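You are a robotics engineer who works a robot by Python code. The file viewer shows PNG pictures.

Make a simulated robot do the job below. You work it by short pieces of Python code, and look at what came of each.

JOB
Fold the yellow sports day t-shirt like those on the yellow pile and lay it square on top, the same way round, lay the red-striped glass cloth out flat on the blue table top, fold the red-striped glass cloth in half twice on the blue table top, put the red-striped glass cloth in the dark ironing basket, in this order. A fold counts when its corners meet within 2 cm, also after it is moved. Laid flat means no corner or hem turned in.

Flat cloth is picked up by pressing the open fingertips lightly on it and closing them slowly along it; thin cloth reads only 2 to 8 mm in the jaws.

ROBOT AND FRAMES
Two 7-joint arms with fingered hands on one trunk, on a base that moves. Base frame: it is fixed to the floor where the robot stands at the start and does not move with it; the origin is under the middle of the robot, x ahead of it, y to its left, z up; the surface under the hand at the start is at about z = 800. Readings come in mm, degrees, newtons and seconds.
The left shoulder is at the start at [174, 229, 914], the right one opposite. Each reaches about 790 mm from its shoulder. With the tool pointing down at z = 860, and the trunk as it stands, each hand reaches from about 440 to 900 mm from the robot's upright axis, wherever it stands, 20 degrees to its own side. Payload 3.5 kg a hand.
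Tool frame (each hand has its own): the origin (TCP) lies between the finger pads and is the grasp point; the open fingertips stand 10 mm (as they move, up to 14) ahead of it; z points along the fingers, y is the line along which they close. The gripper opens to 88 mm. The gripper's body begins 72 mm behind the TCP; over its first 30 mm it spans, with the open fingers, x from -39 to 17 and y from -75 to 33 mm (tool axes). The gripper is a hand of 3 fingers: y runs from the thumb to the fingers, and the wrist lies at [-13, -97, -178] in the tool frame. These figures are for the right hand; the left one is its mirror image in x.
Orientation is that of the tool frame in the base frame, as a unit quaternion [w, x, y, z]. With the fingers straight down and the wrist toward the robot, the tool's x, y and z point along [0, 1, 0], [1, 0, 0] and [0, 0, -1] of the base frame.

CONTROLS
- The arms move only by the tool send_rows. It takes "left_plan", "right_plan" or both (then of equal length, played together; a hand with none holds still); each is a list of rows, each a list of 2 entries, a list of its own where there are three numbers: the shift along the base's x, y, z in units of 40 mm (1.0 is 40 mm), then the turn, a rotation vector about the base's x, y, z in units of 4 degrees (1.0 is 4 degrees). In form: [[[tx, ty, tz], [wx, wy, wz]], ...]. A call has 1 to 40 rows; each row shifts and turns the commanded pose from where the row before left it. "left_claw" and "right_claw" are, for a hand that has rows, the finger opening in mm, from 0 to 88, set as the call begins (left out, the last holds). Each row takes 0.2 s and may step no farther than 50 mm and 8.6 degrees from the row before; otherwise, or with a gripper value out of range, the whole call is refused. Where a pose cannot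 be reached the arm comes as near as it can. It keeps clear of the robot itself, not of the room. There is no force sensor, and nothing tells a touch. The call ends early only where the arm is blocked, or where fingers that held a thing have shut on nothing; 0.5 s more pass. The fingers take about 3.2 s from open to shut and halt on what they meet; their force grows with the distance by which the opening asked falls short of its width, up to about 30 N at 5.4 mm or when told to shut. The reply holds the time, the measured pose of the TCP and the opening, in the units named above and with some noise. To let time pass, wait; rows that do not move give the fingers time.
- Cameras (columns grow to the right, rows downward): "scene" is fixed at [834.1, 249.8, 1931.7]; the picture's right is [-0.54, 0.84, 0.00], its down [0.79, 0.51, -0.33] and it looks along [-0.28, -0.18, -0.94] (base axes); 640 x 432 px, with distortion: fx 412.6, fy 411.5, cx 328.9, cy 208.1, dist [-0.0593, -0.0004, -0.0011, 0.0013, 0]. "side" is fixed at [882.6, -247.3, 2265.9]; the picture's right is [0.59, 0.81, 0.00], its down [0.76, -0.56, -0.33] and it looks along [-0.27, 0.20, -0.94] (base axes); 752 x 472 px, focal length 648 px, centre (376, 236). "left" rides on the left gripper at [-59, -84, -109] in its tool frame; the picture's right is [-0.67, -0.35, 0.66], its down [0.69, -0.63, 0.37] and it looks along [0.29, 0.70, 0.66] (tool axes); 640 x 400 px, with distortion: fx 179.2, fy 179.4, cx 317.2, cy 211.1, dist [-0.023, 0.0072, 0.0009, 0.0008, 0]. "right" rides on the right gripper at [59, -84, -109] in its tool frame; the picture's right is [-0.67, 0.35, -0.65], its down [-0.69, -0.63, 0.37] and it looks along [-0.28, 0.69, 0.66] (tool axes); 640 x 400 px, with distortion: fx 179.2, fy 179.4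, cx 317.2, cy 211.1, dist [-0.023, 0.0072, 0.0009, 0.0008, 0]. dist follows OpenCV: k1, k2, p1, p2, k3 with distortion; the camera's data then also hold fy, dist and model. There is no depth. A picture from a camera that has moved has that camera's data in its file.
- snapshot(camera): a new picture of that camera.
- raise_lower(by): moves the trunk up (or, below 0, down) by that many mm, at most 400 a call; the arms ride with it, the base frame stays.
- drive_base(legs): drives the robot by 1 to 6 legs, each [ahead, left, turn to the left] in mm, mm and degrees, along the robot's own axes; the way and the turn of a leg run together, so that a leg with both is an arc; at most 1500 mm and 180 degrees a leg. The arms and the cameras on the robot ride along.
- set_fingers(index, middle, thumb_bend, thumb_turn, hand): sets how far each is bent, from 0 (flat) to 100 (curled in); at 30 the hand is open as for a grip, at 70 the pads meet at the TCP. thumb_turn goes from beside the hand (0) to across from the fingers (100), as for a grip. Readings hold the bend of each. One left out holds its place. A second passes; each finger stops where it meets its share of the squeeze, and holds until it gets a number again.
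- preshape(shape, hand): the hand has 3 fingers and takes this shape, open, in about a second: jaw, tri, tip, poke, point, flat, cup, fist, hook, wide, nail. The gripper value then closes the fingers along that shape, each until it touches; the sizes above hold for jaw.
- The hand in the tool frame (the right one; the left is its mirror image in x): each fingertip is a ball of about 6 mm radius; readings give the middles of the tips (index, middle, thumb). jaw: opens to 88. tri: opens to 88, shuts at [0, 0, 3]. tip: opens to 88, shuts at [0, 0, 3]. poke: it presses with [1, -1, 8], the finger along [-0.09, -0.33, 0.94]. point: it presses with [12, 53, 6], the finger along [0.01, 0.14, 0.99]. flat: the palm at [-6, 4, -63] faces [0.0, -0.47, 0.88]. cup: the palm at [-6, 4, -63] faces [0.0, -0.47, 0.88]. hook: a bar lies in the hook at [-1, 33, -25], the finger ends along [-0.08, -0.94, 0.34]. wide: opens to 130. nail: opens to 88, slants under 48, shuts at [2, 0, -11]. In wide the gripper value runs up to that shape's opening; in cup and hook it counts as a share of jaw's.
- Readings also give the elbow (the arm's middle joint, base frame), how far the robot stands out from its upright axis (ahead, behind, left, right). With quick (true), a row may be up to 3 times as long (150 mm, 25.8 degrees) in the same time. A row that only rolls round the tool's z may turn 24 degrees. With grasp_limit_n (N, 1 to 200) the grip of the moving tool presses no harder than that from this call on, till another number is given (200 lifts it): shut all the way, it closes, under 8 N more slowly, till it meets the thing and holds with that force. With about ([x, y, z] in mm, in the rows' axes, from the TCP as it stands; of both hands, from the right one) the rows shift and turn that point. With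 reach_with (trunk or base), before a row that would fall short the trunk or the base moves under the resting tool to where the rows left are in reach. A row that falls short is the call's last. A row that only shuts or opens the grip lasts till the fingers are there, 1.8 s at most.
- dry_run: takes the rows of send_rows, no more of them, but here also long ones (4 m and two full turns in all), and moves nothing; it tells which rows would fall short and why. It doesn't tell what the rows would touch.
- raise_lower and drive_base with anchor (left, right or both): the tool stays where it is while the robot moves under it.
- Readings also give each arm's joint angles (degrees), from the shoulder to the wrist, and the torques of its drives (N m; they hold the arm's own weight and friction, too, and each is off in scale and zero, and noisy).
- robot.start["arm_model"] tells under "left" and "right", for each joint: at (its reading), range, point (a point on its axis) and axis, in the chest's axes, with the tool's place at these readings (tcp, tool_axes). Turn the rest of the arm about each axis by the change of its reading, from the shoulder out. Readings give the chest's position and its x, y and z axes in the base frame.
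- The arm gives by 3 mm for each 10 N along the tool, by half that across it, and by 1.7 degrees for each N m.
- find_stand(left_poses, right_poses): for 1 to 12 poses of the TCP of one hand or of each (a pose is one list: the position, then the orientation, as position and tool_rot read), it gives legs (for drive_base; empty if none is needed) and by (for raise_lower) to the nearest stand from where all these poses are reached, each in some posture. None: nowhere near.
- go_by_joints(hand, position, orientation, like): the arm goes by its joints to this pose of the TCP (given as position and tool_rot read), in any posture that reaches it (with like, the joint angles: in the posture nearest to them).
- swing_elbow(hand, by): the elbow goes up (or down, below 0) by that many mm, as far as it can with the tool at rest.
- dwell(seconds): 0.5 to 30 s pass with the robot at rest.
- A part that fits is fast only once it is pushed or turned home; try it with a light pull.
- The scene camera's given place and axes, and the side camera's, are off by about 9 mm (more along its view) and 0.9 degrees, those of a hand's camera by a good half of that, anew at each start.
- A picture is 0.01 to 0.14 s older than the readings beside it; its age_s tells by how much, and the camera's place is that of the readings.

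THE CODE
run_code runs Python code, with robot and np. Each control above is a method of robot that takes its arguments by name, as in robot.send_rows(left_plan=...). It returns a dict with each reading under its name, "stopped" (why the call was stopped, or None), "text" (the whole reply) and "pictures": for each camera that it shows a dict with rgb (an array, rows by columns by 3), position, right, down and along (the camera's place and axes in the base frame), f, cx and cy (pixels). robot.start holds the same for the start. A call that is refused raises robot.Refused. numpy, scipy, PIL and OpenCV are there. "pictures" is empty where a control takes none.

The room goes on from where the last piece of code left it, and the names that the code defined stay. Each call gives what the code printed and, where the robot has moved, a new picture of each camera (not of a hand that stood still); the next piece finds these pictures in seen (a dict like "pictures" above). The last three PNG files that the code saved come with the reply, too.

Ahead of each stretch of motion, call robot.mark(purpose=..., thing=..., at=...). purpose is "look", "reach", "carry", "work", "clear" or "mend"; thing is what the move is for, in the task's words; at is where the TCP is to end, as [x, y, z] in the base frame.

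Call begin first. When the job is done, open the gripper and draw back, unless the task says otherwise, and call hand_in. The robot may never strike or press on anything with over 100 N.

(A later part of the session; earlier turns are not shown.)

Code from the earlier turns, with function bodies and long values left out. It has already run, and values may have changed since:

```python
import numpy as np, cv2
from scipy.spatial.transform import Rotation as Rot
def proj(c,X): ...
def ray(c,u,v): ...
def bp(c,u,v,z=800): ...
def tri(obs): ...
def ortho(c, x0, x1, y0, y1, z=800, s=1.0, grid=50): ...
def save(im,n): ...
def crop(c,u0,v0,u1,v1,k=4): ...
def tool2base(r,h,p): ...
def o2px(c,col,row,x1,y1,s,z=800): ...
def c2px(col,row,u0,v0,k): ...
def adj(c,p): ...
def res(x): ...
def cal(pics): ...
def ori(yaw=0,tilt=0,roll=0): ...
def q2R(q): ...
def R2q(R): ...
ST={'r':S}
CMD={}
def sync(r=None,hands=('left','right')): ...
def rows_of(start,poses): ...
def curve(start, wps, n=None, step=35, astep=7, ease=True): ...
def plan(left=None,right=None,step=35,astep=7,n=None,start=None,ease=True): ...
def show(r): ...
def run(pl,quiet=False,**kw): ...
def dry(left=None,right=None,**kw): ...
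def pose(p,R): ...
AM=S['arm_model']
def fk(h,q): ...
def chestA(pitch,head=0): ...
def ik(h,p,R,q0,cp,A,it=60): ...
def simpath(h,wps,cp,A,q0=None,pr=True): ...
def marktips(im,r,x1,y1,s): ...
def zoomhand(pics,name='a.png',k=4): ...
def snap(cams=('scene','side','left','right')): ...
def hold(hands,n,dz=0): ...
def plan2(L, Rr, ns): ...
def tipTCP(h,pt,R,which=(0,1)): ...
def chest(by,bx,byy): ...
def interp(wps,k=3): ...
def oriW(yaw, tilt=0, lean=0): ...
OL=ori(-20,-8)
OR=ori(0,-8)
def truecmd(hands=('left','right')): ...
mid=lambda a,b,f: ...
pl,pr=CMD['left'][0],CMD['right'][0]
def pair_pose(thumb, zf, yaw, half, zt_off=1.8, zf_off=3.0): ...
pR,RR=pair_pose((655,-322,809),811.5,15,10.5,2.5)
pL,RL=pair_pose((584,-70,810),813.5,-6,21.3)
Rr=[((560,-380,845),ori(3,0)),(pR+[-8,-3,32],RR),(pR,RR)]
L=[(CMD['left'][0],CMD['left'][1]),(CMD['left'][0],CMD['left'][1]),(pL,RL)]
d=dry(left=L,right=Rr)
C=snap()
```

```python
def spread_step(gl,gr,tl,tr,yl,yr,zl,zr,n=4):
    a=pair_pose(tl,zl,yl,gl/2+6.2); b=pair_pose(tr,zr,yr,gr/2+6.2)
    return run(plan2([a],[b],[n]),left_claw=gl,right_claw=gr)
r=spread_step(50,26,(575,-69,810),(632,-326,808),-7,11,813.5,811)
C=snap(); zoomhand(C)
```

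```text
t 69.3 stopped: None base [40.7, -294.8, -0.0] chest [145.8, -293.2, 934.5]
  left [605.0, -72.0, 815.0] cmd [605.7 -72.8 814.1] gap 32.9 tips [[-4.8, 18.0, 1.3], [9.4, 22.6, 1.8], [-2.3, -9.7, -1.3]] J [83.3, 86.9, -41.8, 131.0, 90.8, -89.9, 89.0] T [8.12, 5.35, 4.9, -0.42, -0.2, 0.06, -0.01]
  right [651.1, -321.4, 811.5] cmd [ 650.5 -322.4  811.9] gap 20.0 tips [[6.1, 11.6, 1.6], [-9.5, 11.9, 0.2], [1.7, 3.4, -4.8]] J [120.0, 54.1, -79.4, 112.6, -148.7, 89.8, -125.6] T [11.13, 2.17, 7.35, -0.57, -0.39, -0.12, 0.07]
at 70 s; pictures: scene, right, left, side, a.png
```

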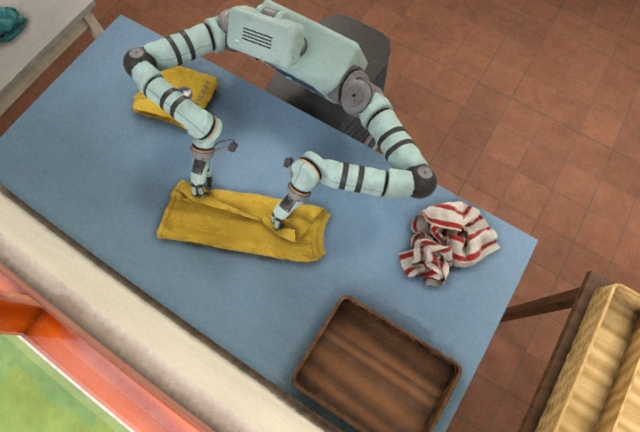

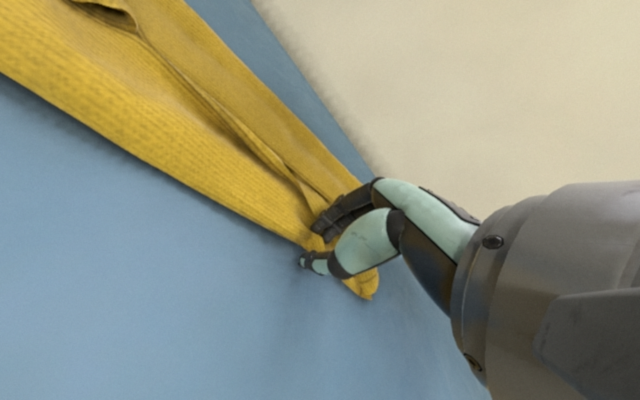

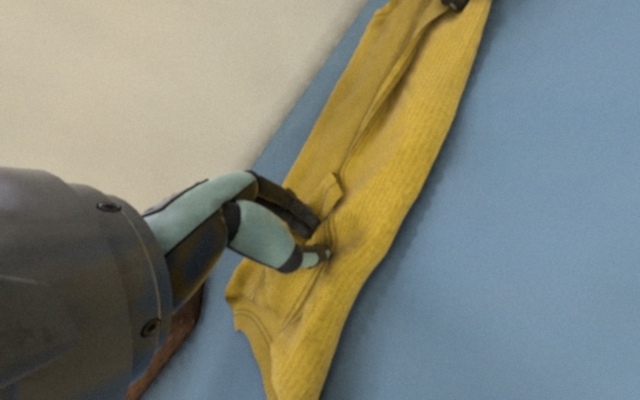

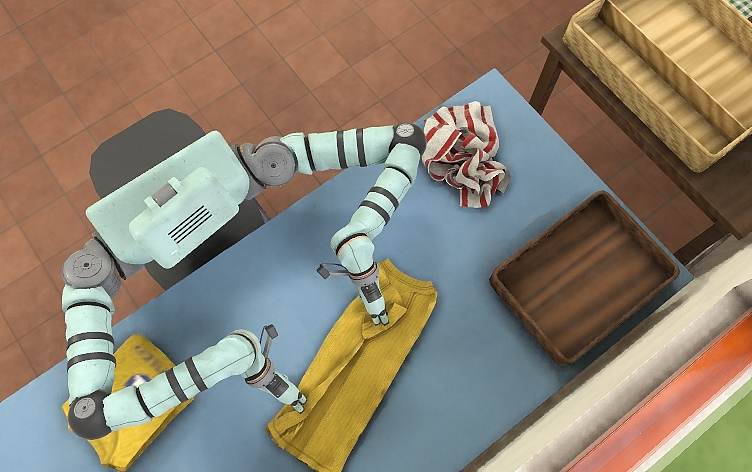

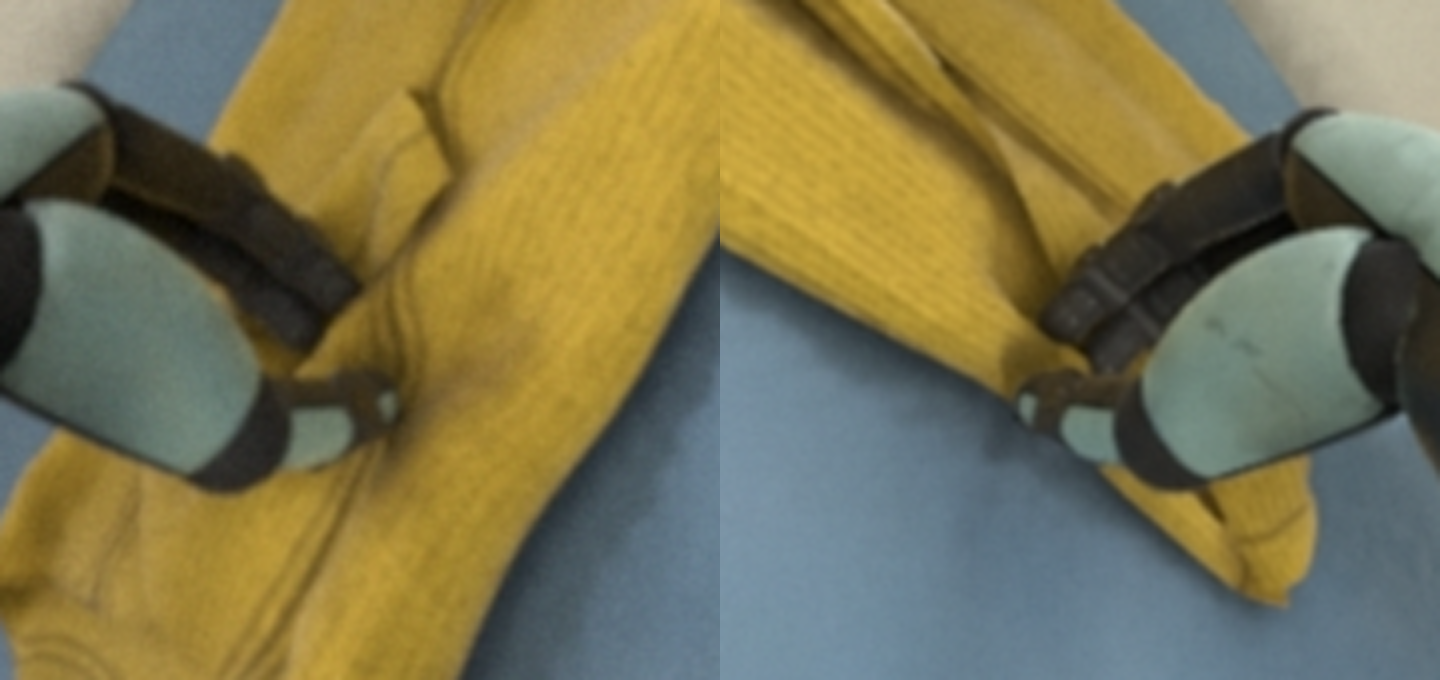

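```python
robot.mark(purpose='mend',thing='yellow sports day t-shirt (lift off to smooth anew)',at=[640,-322,870])
r=run(plan(left=[(CMD['left'][0]+[0,0,25],None),(CMD['left'][0]+[-25,0,60],None)],right=[(CMD['right'][0]+[0,0,25],None),(CMD['right'][0]+[-15,0,60],None)],step=18),left_claw=26)
C=snap(); save(ortho(C['side'],480,850,-470,100,z=812,s=2.4),'b.png'); save(np.hstack([crop(C['left'],260,60,500,400,3),crop(C['right'],120,0,400,340,3)]),'a.png')
```

```text
t 71.9 stopped: None base [40.7, -294.8, -0.0] chest [146.0, -293.2, 934.5]
  left [580.1, -72.8, 874.8] cmd [580.7 -72.8 874.1] gap 24.8 tips [[-5.4, 18.2, 2.7], [8.8, 19.0, 3.2], [0.4, -19.6, 3.2]] J [92.3, 91.0, -39.2, 132.7, 104.8, -96.5, 91.0] T [8.49, 4.41, 4.88, -1.87, -0.2, -0.06, 0.0]
  right [636.4, -321.6, 872.3] cmd [ 635.5 -322.4  871.9] gap 25.9 tips [[5.7, 19.1, 4.2], [-8.4, 19.3, 2.8], [0.3, -20.3, 1.6]] J [126.1, 56.0, -75.4, 113.1, -142.7, 95.6, -130.7] T [10.92, 1.89, 7.41, -1.75, -0.28, -0.17, -0.02]
at 72 s; pictures: scene, right, left, side, b.png, a.png
```

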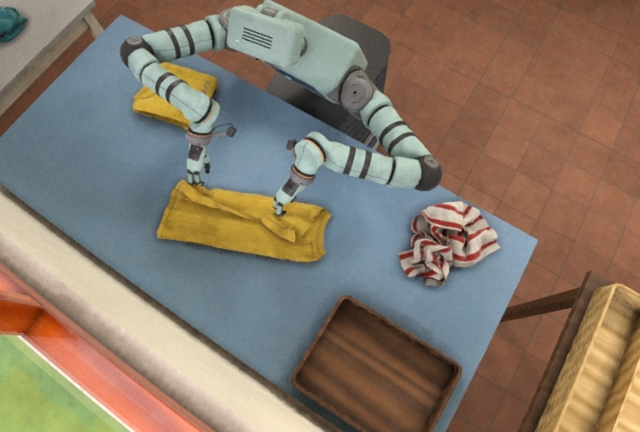

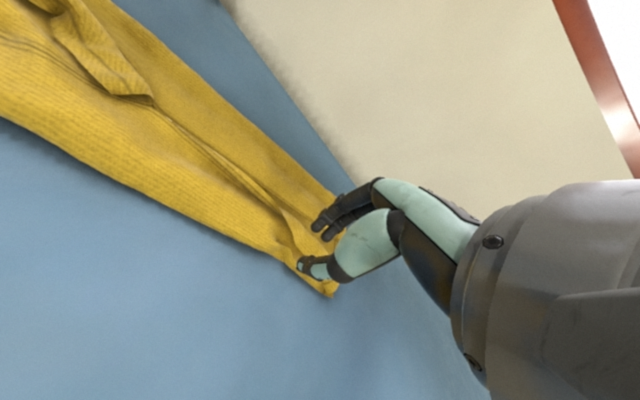

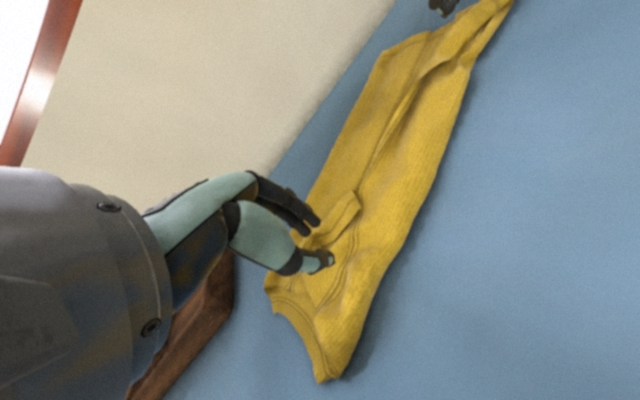

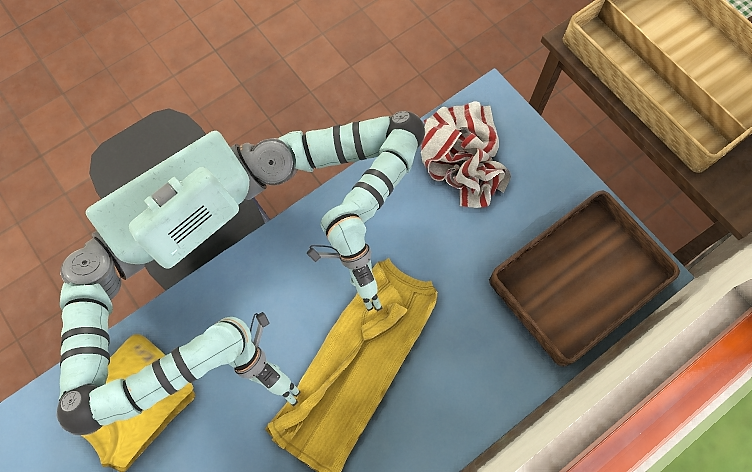

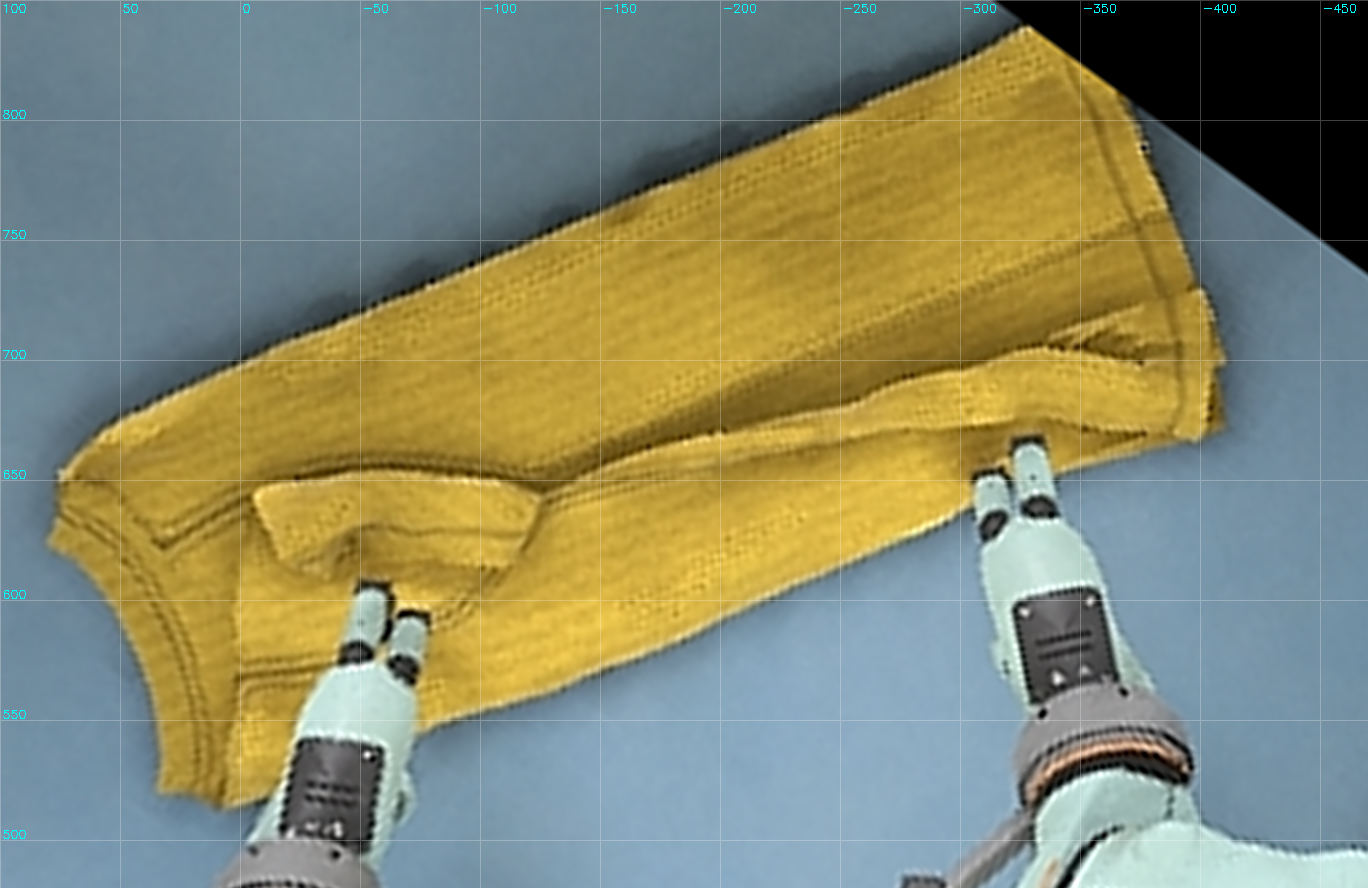

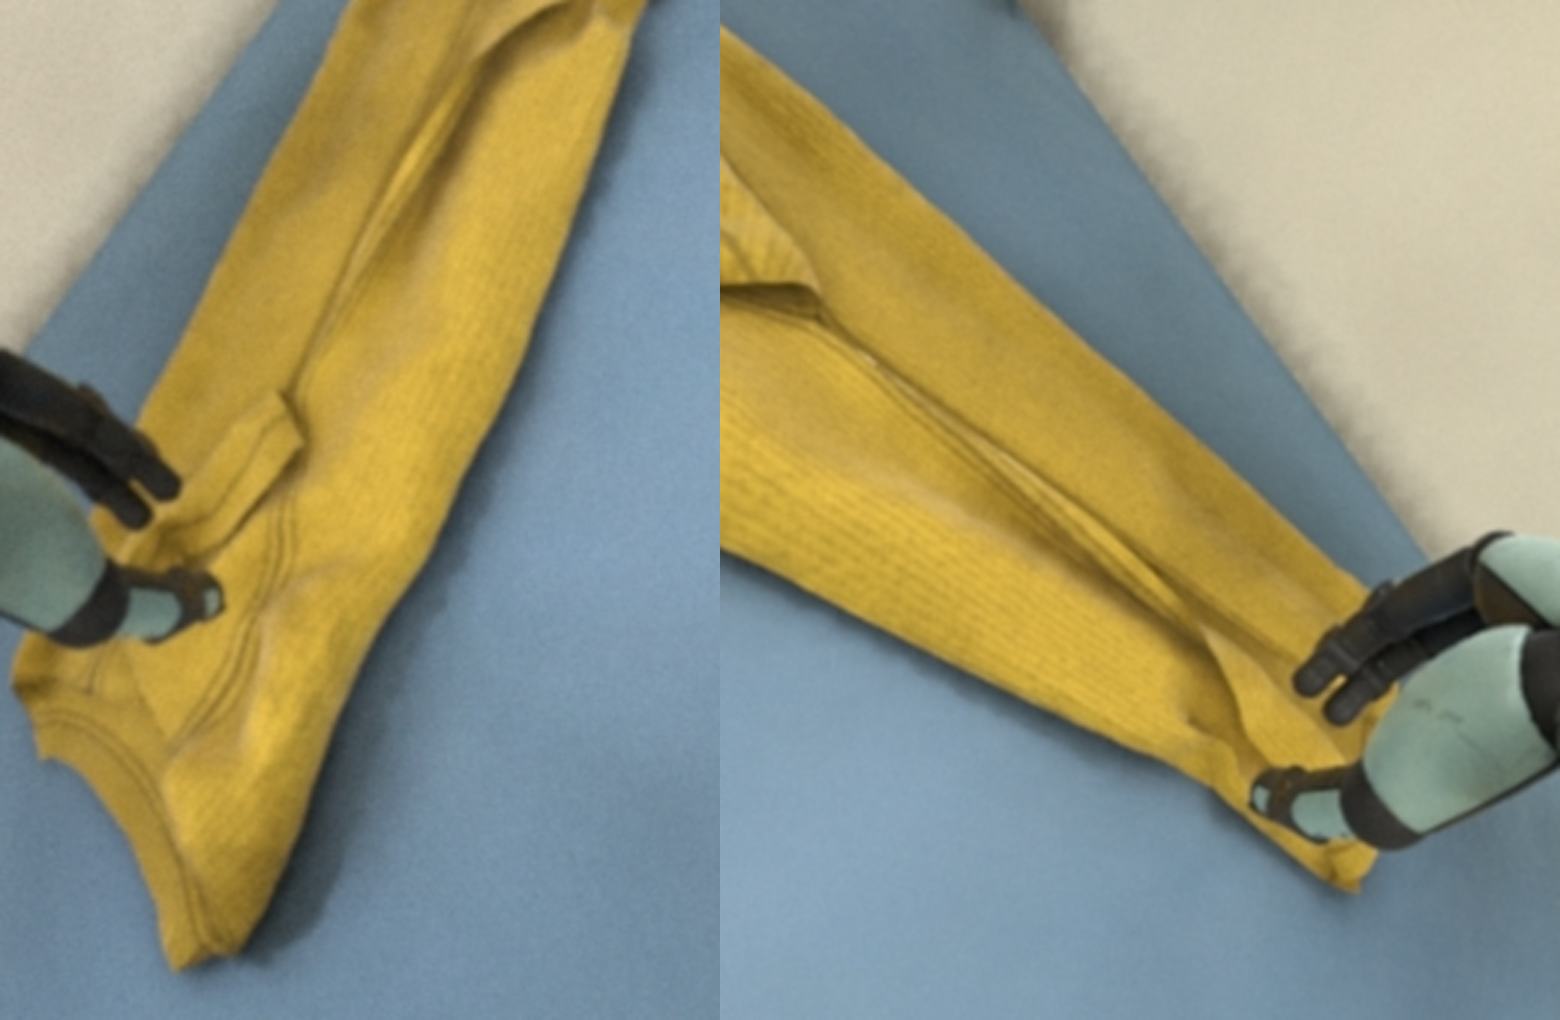

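```python
n_=np.array([0.94,0.34,0]); a_=np.array([0.34,-0.94,0])
OL=ori(-62,0); OR=ori(50,0)
L=[((690,-105,868),ori(-45,0)),((717,-115,835),OL),((717,-115,811.5),OL)]
Rr=[((620,-200,868),ori(38,0)),((617,-151,835),OR),((617,-151,812.5),OR)]
d=dry(left=L,right=Rr+[]); d=dry(right=Rr+[((585,-162,812.5),OR)])
```

```text
every row is in reach
left fingertips at the last pose, as now bent (base frame): [[721.0, -134.0, 809.0], [733.0, -127.0, 809.0], [707.0, -97.0, 809.0]]
right fingertips at the last pose, as now bent (base frame): [[626.0, -132.0, 809.0], [637.0, -141.0, 810.0], [605.0, -165.0, 811.0]]
every row is in reach
right fingertips at the last pose, as now bent (base frame): [[594.0, -143.0, 809.0], [605.0, -152.0, 810.0], [573.0, -176.0, 811.0]]
at 72 s; pictures: scene, side
```

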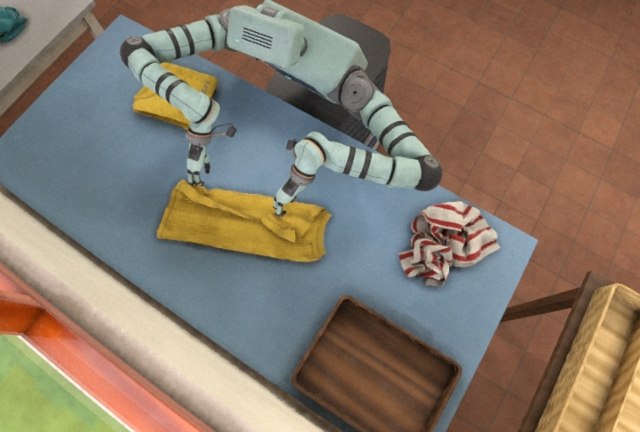

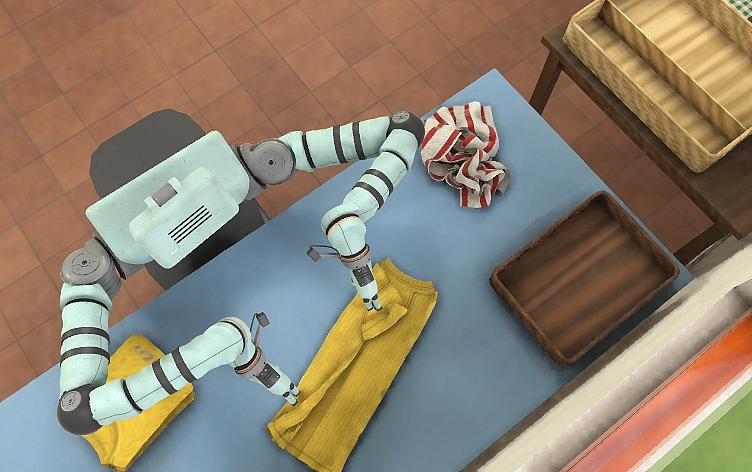

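```python
robot.mark(purpose='mend',thing='yellow sports day t-shirt (smooth the strip to full width)',at=[585,-162,813])
r=run(plan2(L,Rr,[7,4,3]),left_claw=0,right_claw=0); print(r['left_elbow'],r['right_elbow'])
C=snap(); zoomhand(C)
```

```text
t 75.1 stopped: None base [40.7, -294.8, -0.0] chest [147.4, -292.8, 932.3]
  left [716.2, -113.9, 812.8] cmd [ 717.  -115.   811.5] gap 0.0 tips [[-5.4, -2.6, 1.8], [9.5, 1.5, 2.7], [2.3, 2.4, -0.3]] J [89.1, 59.4, -34.8, 82.8, 120.0, -94.3, 5.2] T [13.42, 5.73, 4.76, 0.88, 0.04, 0.03, 0.06]
  right [617.7, -149.3, 813.5] cmd [ 617.  -151.   812.5] gap 0.0 tips [[4.5, -3.5, 0.9], [-9.9, -1.3, 2.8], [-2.1, -0.6, 0.1]] J [121.4, 29.6, -72.8, 87.6, -126.3, 74.8, -161.7] T [11.29, 2.9, 7.19, -0.5, -0.11, -0.22, 0.0]
[449.0, 116.0, 890.0] [505.0, -513.0, 976.0]
at 76 s; pictures: scene, right, left, side, a.png
```

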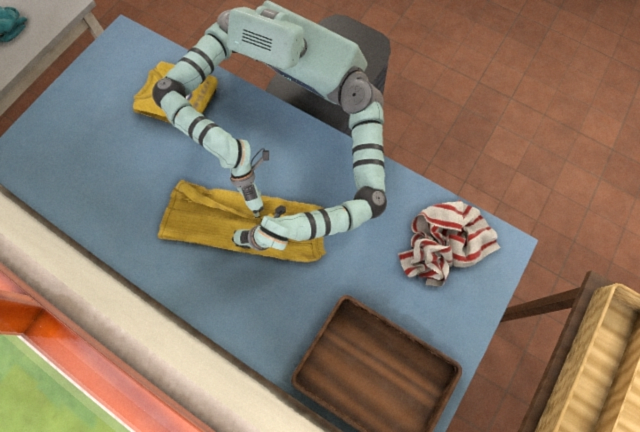

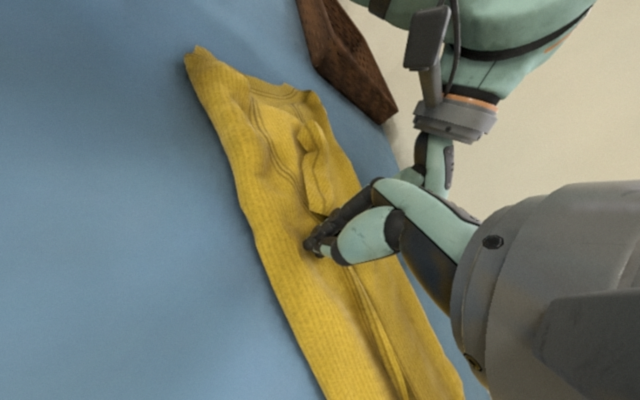

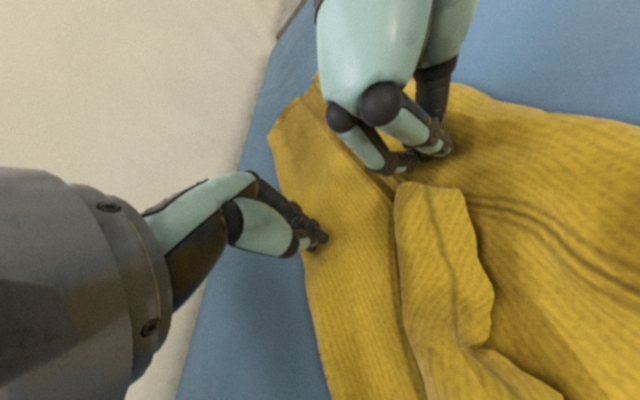

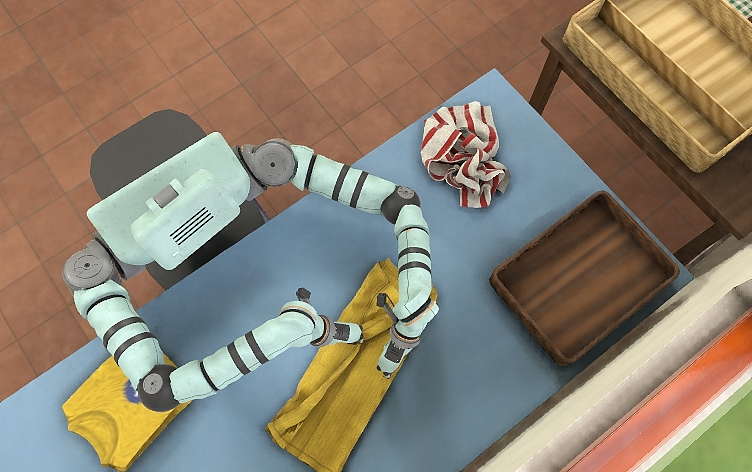

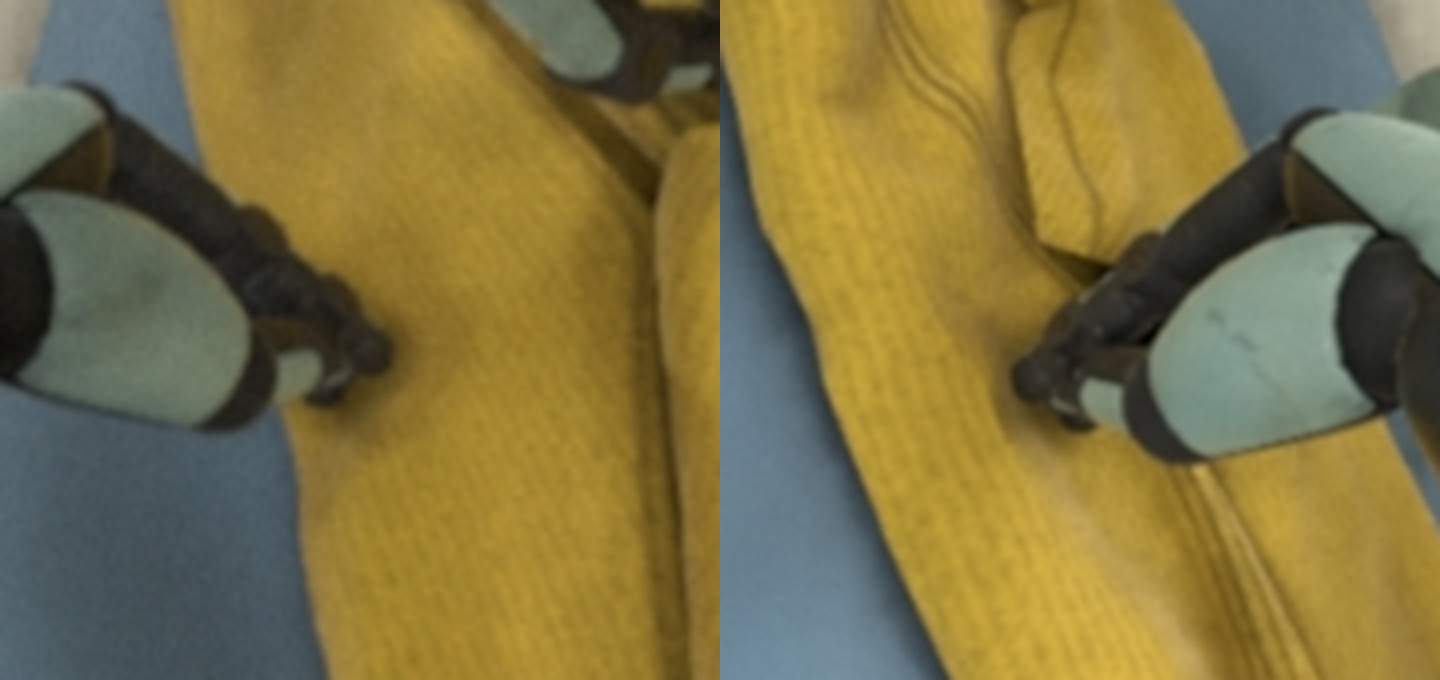

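```python
pl,pr=CMD['left'][0].copy(),CMD['right'][0].copy()
r=run(plan2([(pl+[0,0,-2],OL),(pl+[0,0,-2],OL)],[(pr+[0,0,-1.3],OR),(pr-30*n_+[0,0,-1.5],OR)],[1,5]))
C=snap(); save(ortho(C['side'],480,850,-470,100,z=812,s=2.4),'b.png'); save(ortho(C['right'],480,850,-470,100,z=810,s=2.4),'a.png')
```

```text
t 79.9 stopped: None base [40.7, -294.8, -0.0] chest [147.0, -293.0, 932.3]
  left [715.9, -114.1, 811.9] cmd [ 717.  -115.   809.5] gap 0.0 tips [[-5.2, -3.4, 1.7], [9.2, -0.7, 2.1], [1.2, 2.0, 0.2]] J [88.9, 59.3, -34.8, 82.8, 119.9, -94.2, 5.1] T [11.92, 5.36, 3.86, 0.7, -0.05, -0.21, 0.02]
  right [590.3, -160.1, 812.1] cmd [ 588.8 -161.2  811. ] gap 0.0 tips [[4.5, -4.1, 0.9], [-8.5, 0.4, 3.5], [-1.8, 1.0, 0.7]] J [121.4, 32.5, -73.2, 95.9, -128.7, 76.3, -156.0] T [10.76, 2.92, 6.44, 0.42, 0.3, 0.3, -0.03]
at 81 s; pictures: scene, right, side, b.png, a.png
```

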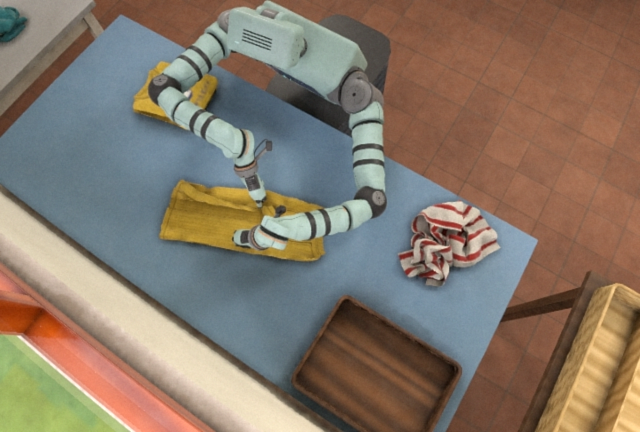

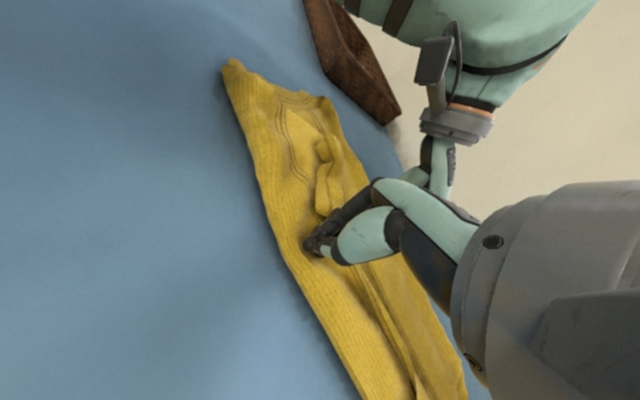

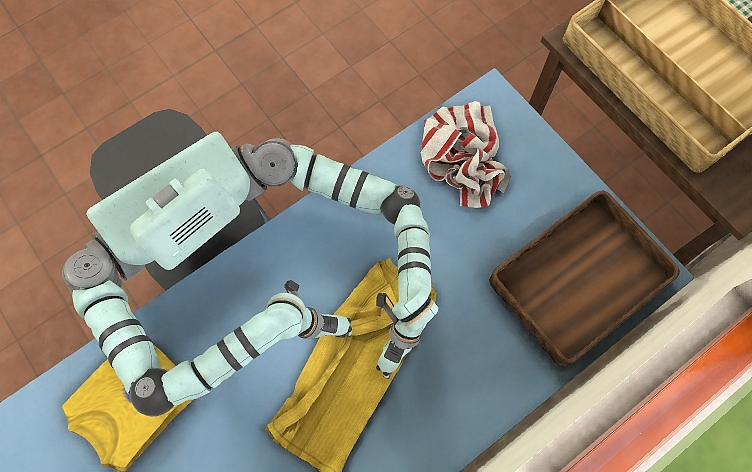

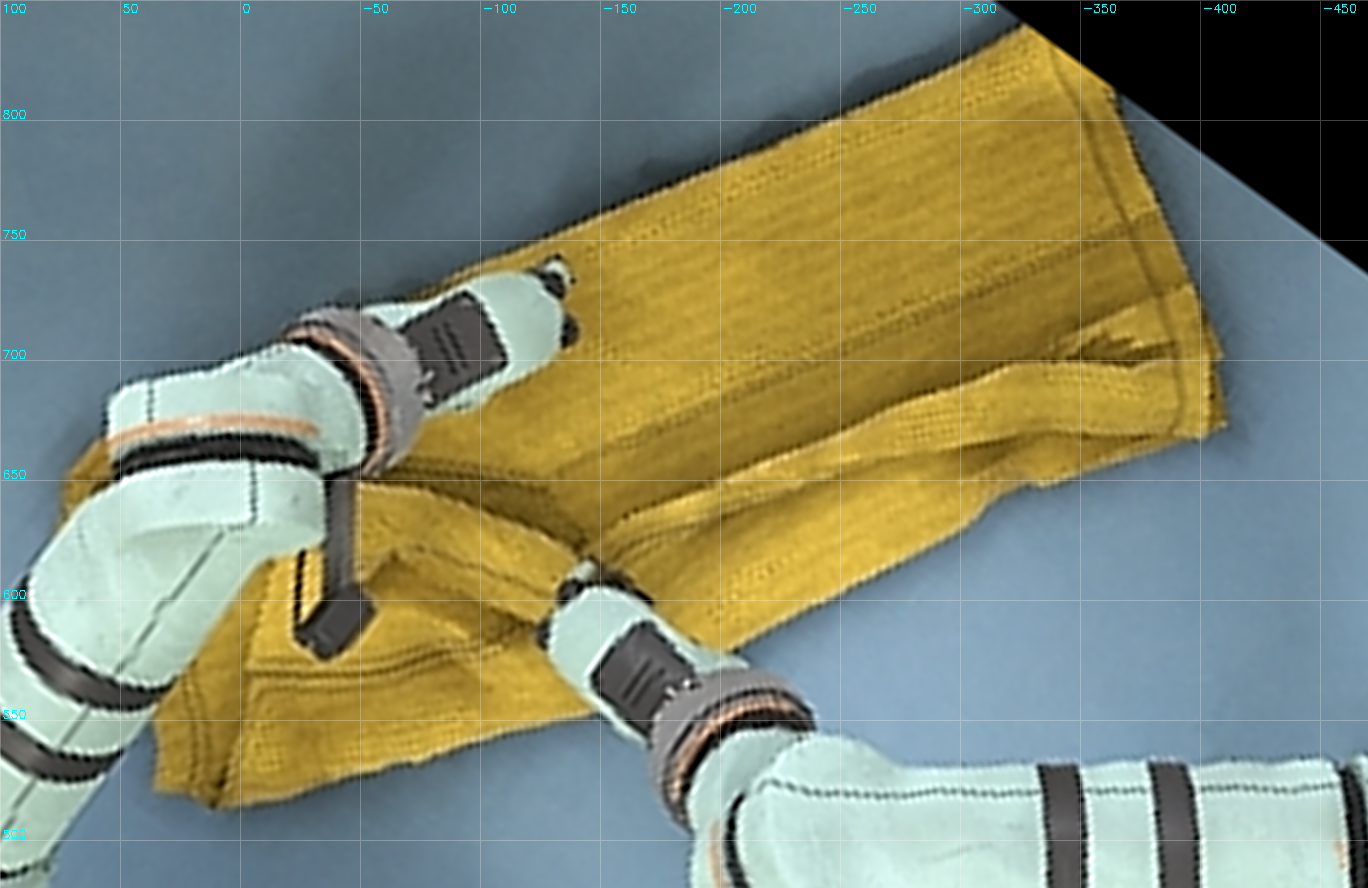

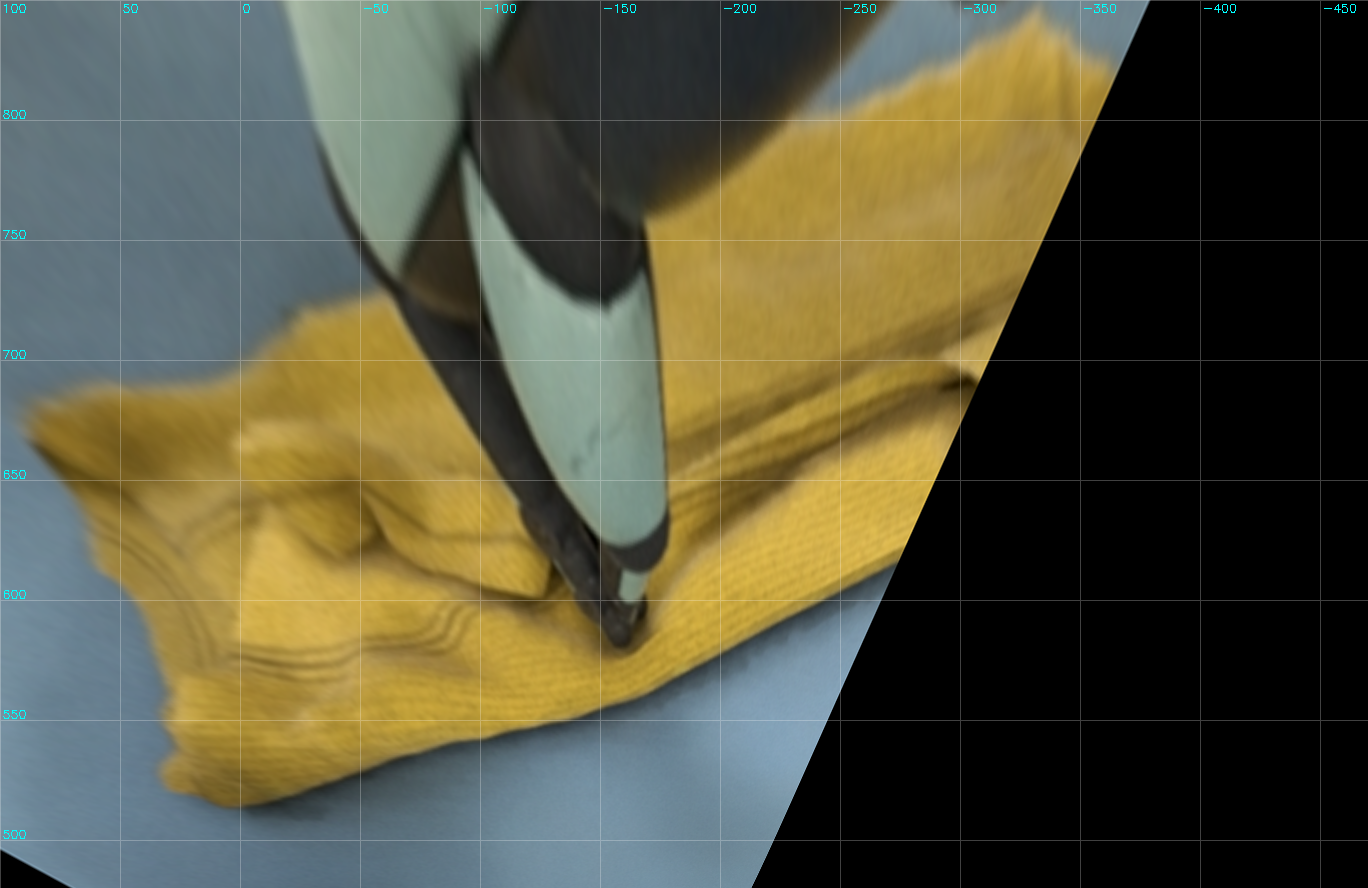

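```python
def chestnow():
    r=ST['r']; return np.array(r['chest position']),np.array(r['chest axes']).T
def elbow_scan(h,p,R,q0=None,steps=14,pr=True):
    cp,A=chestnow(); q0=np.array(q0 if q0 is not None else ST['r'][h+'_joint angles'],float)
    q,e,a=ik(h,p,R,q0,cp,A); rg=np.array(AM[h]['range']); out=[]
    pt=A.T@(np.asarray(p,float)-cp); Rt=A.T@R.as_matrix()
    for sg in (1,-1):
        qq=q.copy(); prev=None
        for i in range(steps):
            for _ in range(3):
                pp,RR,ax,pts=fk(h,qq); J=np.vstack([np.cross(ax,pp-pts).T,200*ax.T])
                qq+=np.degrees(np.linalg.pinv(J)@np.r_[pt-pp,200*Rot.from_matrix(Rt@RR.T).as_rotvec()])
            if (qq<rg[:,0]).any() or (qq>rg[:,1]).any(): break
            out.append((sg*i,(A@pts[3]+cp).round(),qq.round()))
            v=np.linalg.svd(J)[2][-1]
            if prev is None: v=v*sg*np.sign(v[2])
            elif v@prev<0: v=-v
            prev=v; qq=qq+v*12
    out.sort(key=lambda o:o[0])
    if pr and out:
        print(h,np.round(p),'err',round(e+3*a,1),'nominal',[o[1] for o in out if o[0]==0][0],'ends',out[0][1],out[-1][1],out[-1][2])
    elif pr: print(h,p,'none',e,a)
    return out
for p,y in [((672,10,812),-60),((672,10,812),-45),((600,-55,816),-65),((670,-75,816),-65)]: elbow_scan('left',p,ori(y,0))
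for p,y,t in [((553,-20,812),55,10),((523,-31,812),65,20)]: elbow_scan('right',p,ori(y,t))
```

```text
left [672  10 812] err 0.0 nominal [379. 186. 890.] ends [ 363.  168. 1055.] [437.  75. 783.] [  72.   39.   20.   87.  132. -161.   33.]
left [672  10 812] err 0.0 nominal [363. 198. 901.] ends [ 349.  169. 1070.] [434.  60. 766.] [  71.   35.   23.   94.  121. -161.   43.]
left [600 -55 816] err 0.0 nominal [354. 203. 901.] ends [ 332.  180. 1068.] [414.  83. 757.] [  65.   39.   14.  109.  145. -162.   50.]
left [670 -75 816] err 0.0 nominal [413. 157. 887.] ends [ 391.  133. 1077.] [453.  33. 777.] [  75.   32.   13.   92.  130. -160.   38.]
right [553 -20 812] err 0.0 nominal [ 475. -413. 1019.] ends [ 360. -336. 1123.] [ 479. -405.  885.] [ 109.    4.  -55.   79. -159.   85. -166.]
right [523 -31 812] err 0.0 nominal [ 493. -455.  999.] ends [ 415. -397. 1119.] [ 483. -442.  842.] [ 100.    8.  -54.   94. -161.   76. -167.]
at 81 s; pictures: none, as the robot has not moved
```

```python
robot.mark(purpose='mend',thing='yellow sports day t-shirt (smooth the shoulder end to full width)',at=[523,-33,813])
r=robot.swing_elbow(hand='left',by=90); ST['r']=r; print(r['stopped'],r['left_elbow'],r['left_position'])
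OL=ori(-62,0); OR=ori(58,8)
pl,pr=CMD['left'][0].copy(),CMD['right'][0].copy()
L=[(pl+[0,3,35],OL),((682,-12,852),OL),((674,4,835),OL),((674,4,811),OL)]
Rr=[(pr+[0,3,35],ori(51,1)),((560,-40,852),OR),((554,-24,835),OR),((554,-24,812),OR)]
d=dry(left=L,right=Rr)
if 'every row' in d['text']:
    r=run(plan2(L,Rr,[2,4,2,2])); print(r['left_elbow'],r['right_elbow'])
    C=snap()
```

```text
None [435.0, 131.0, 976.0] [716.1, -114.4, 811.7]
every row is in reach
left fingertips at the last pose, as now bent (base frame): [[667.0, 5.0, 810.0], [681.0, 9.0, 810.0], [675.0, 3.0, 812.0]]
right fingertips at the last pose, as now bent (base frame): [[548.0, -24.0, 811.0], [562.0, -27.0, 810.0], [557.0, -23.0, 813.0]]
t 85.3 stopped: None base [40.8, -294.8, -0.0] chest [146.4, -292.4, 933.1]
  left [673.3, 4.4, 812.8] cmd [674.   4. 811.] gap 0.0 tips [[-5.9, -5.3, 0.7], [8.7, 1.4, 3.2], [1.1, 4.5, -2.5]] J [102.9, 88.2, -70.6, 88.7, 144.2, -73.2, -22.0] T [9.57, 4.11, 5.26, -0.76, 0.26, -0.01, 0.01]
  right [554.4, -22.6, 813.6] cmd [554. -24. 812.] gap 0.0 tips [[3.8, -4.1, 1.5], [-8.7, 0.4, 4.1], [-1.8, 1.0, 0.7]] J [126.7, 12.4, -76.0, 79.1, -129.8, 63.5, -151.1] T [9.97, 2.63, 6.34, -0.28, 0.19, -0.06, 0.0]
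[364.0, 192.0, 983.0] [486.0, -421.0, 979.0]
at 85 s; pictures: scene, right, left, side
```

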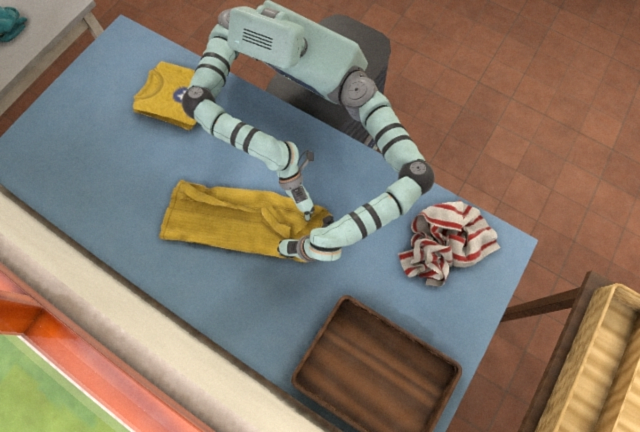

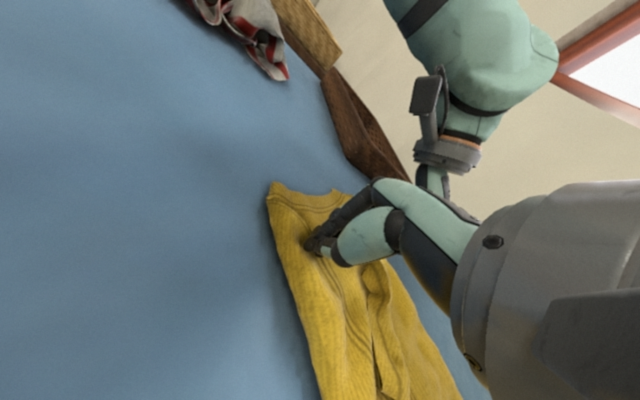

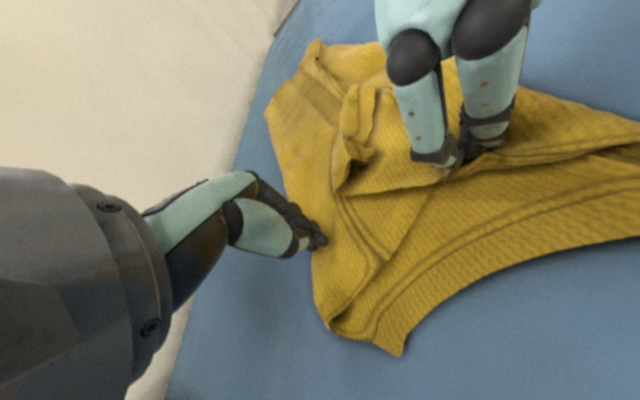

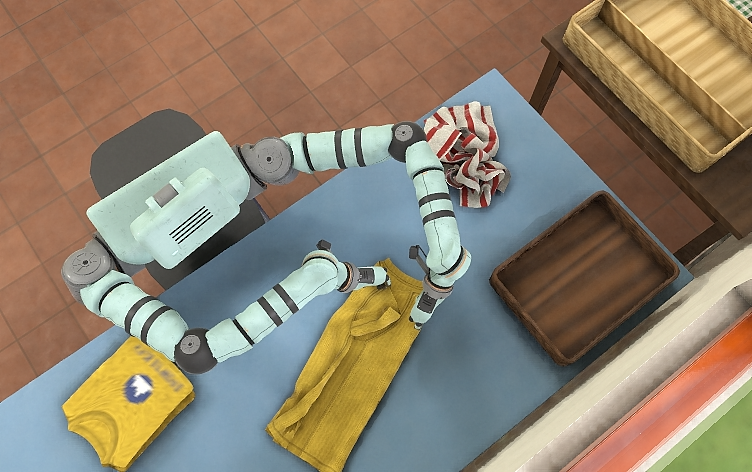

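```python
pl,pr=CMD['left'][0].copy(),CMD['right'][0].copy()
OR2=ori(60,18)
r=run(plan2([(pl+[0,0,-1.2],OL),(pl+[0,0,-1.2],OL)],[(pr+[0,0,-0.7],OR),(pr-30*n_+[0,0,-1.2],OR2)],[1,5]))
C=snap(); save(ortho(C['side'],480,850,-470,100,z=812,s=2.4),'b.png'); save(ortho(C['left'],480,760,-200,100,z=816,s=3.5,grid=20),'a.png')
```

```text
t 87.1 stopped: None base [40.7, -294.8, -0.0] chest [146.3, -292.6, 933.0]
  left [673.2, 4.3, 811.7] cmd [674.    4.  809.8] gap 0.0 tips [[-3.9, -5.4, 0.7], [10.1, -0.4, 2.7], [2.2, 8.9, -1.9]] J [102.7, 88.1, -70.6, 88.7, 144.2, -73.1, -22.1] T [8.85, 4.88, 4.44, -1.02, -0.21, -0.08, 0.0]
  right [526.5, -32.7, 812.4] cmd [525.8 -34.2 810.8] gap 0.0 tips [[5.0, -5.3, 1.3], [-8.7, 0.4, 4.1], [-1.8, 1.5, 0.1]] J [122.6, 17.6, -76.5, 94.9, -147.0, 60.9, -135.6] T [9.29, 2.3, 5.76, 0.96, 0.34, 0.02, 0.14]
at 88 s; pictures: scene, right, side, b.png, a.png
```

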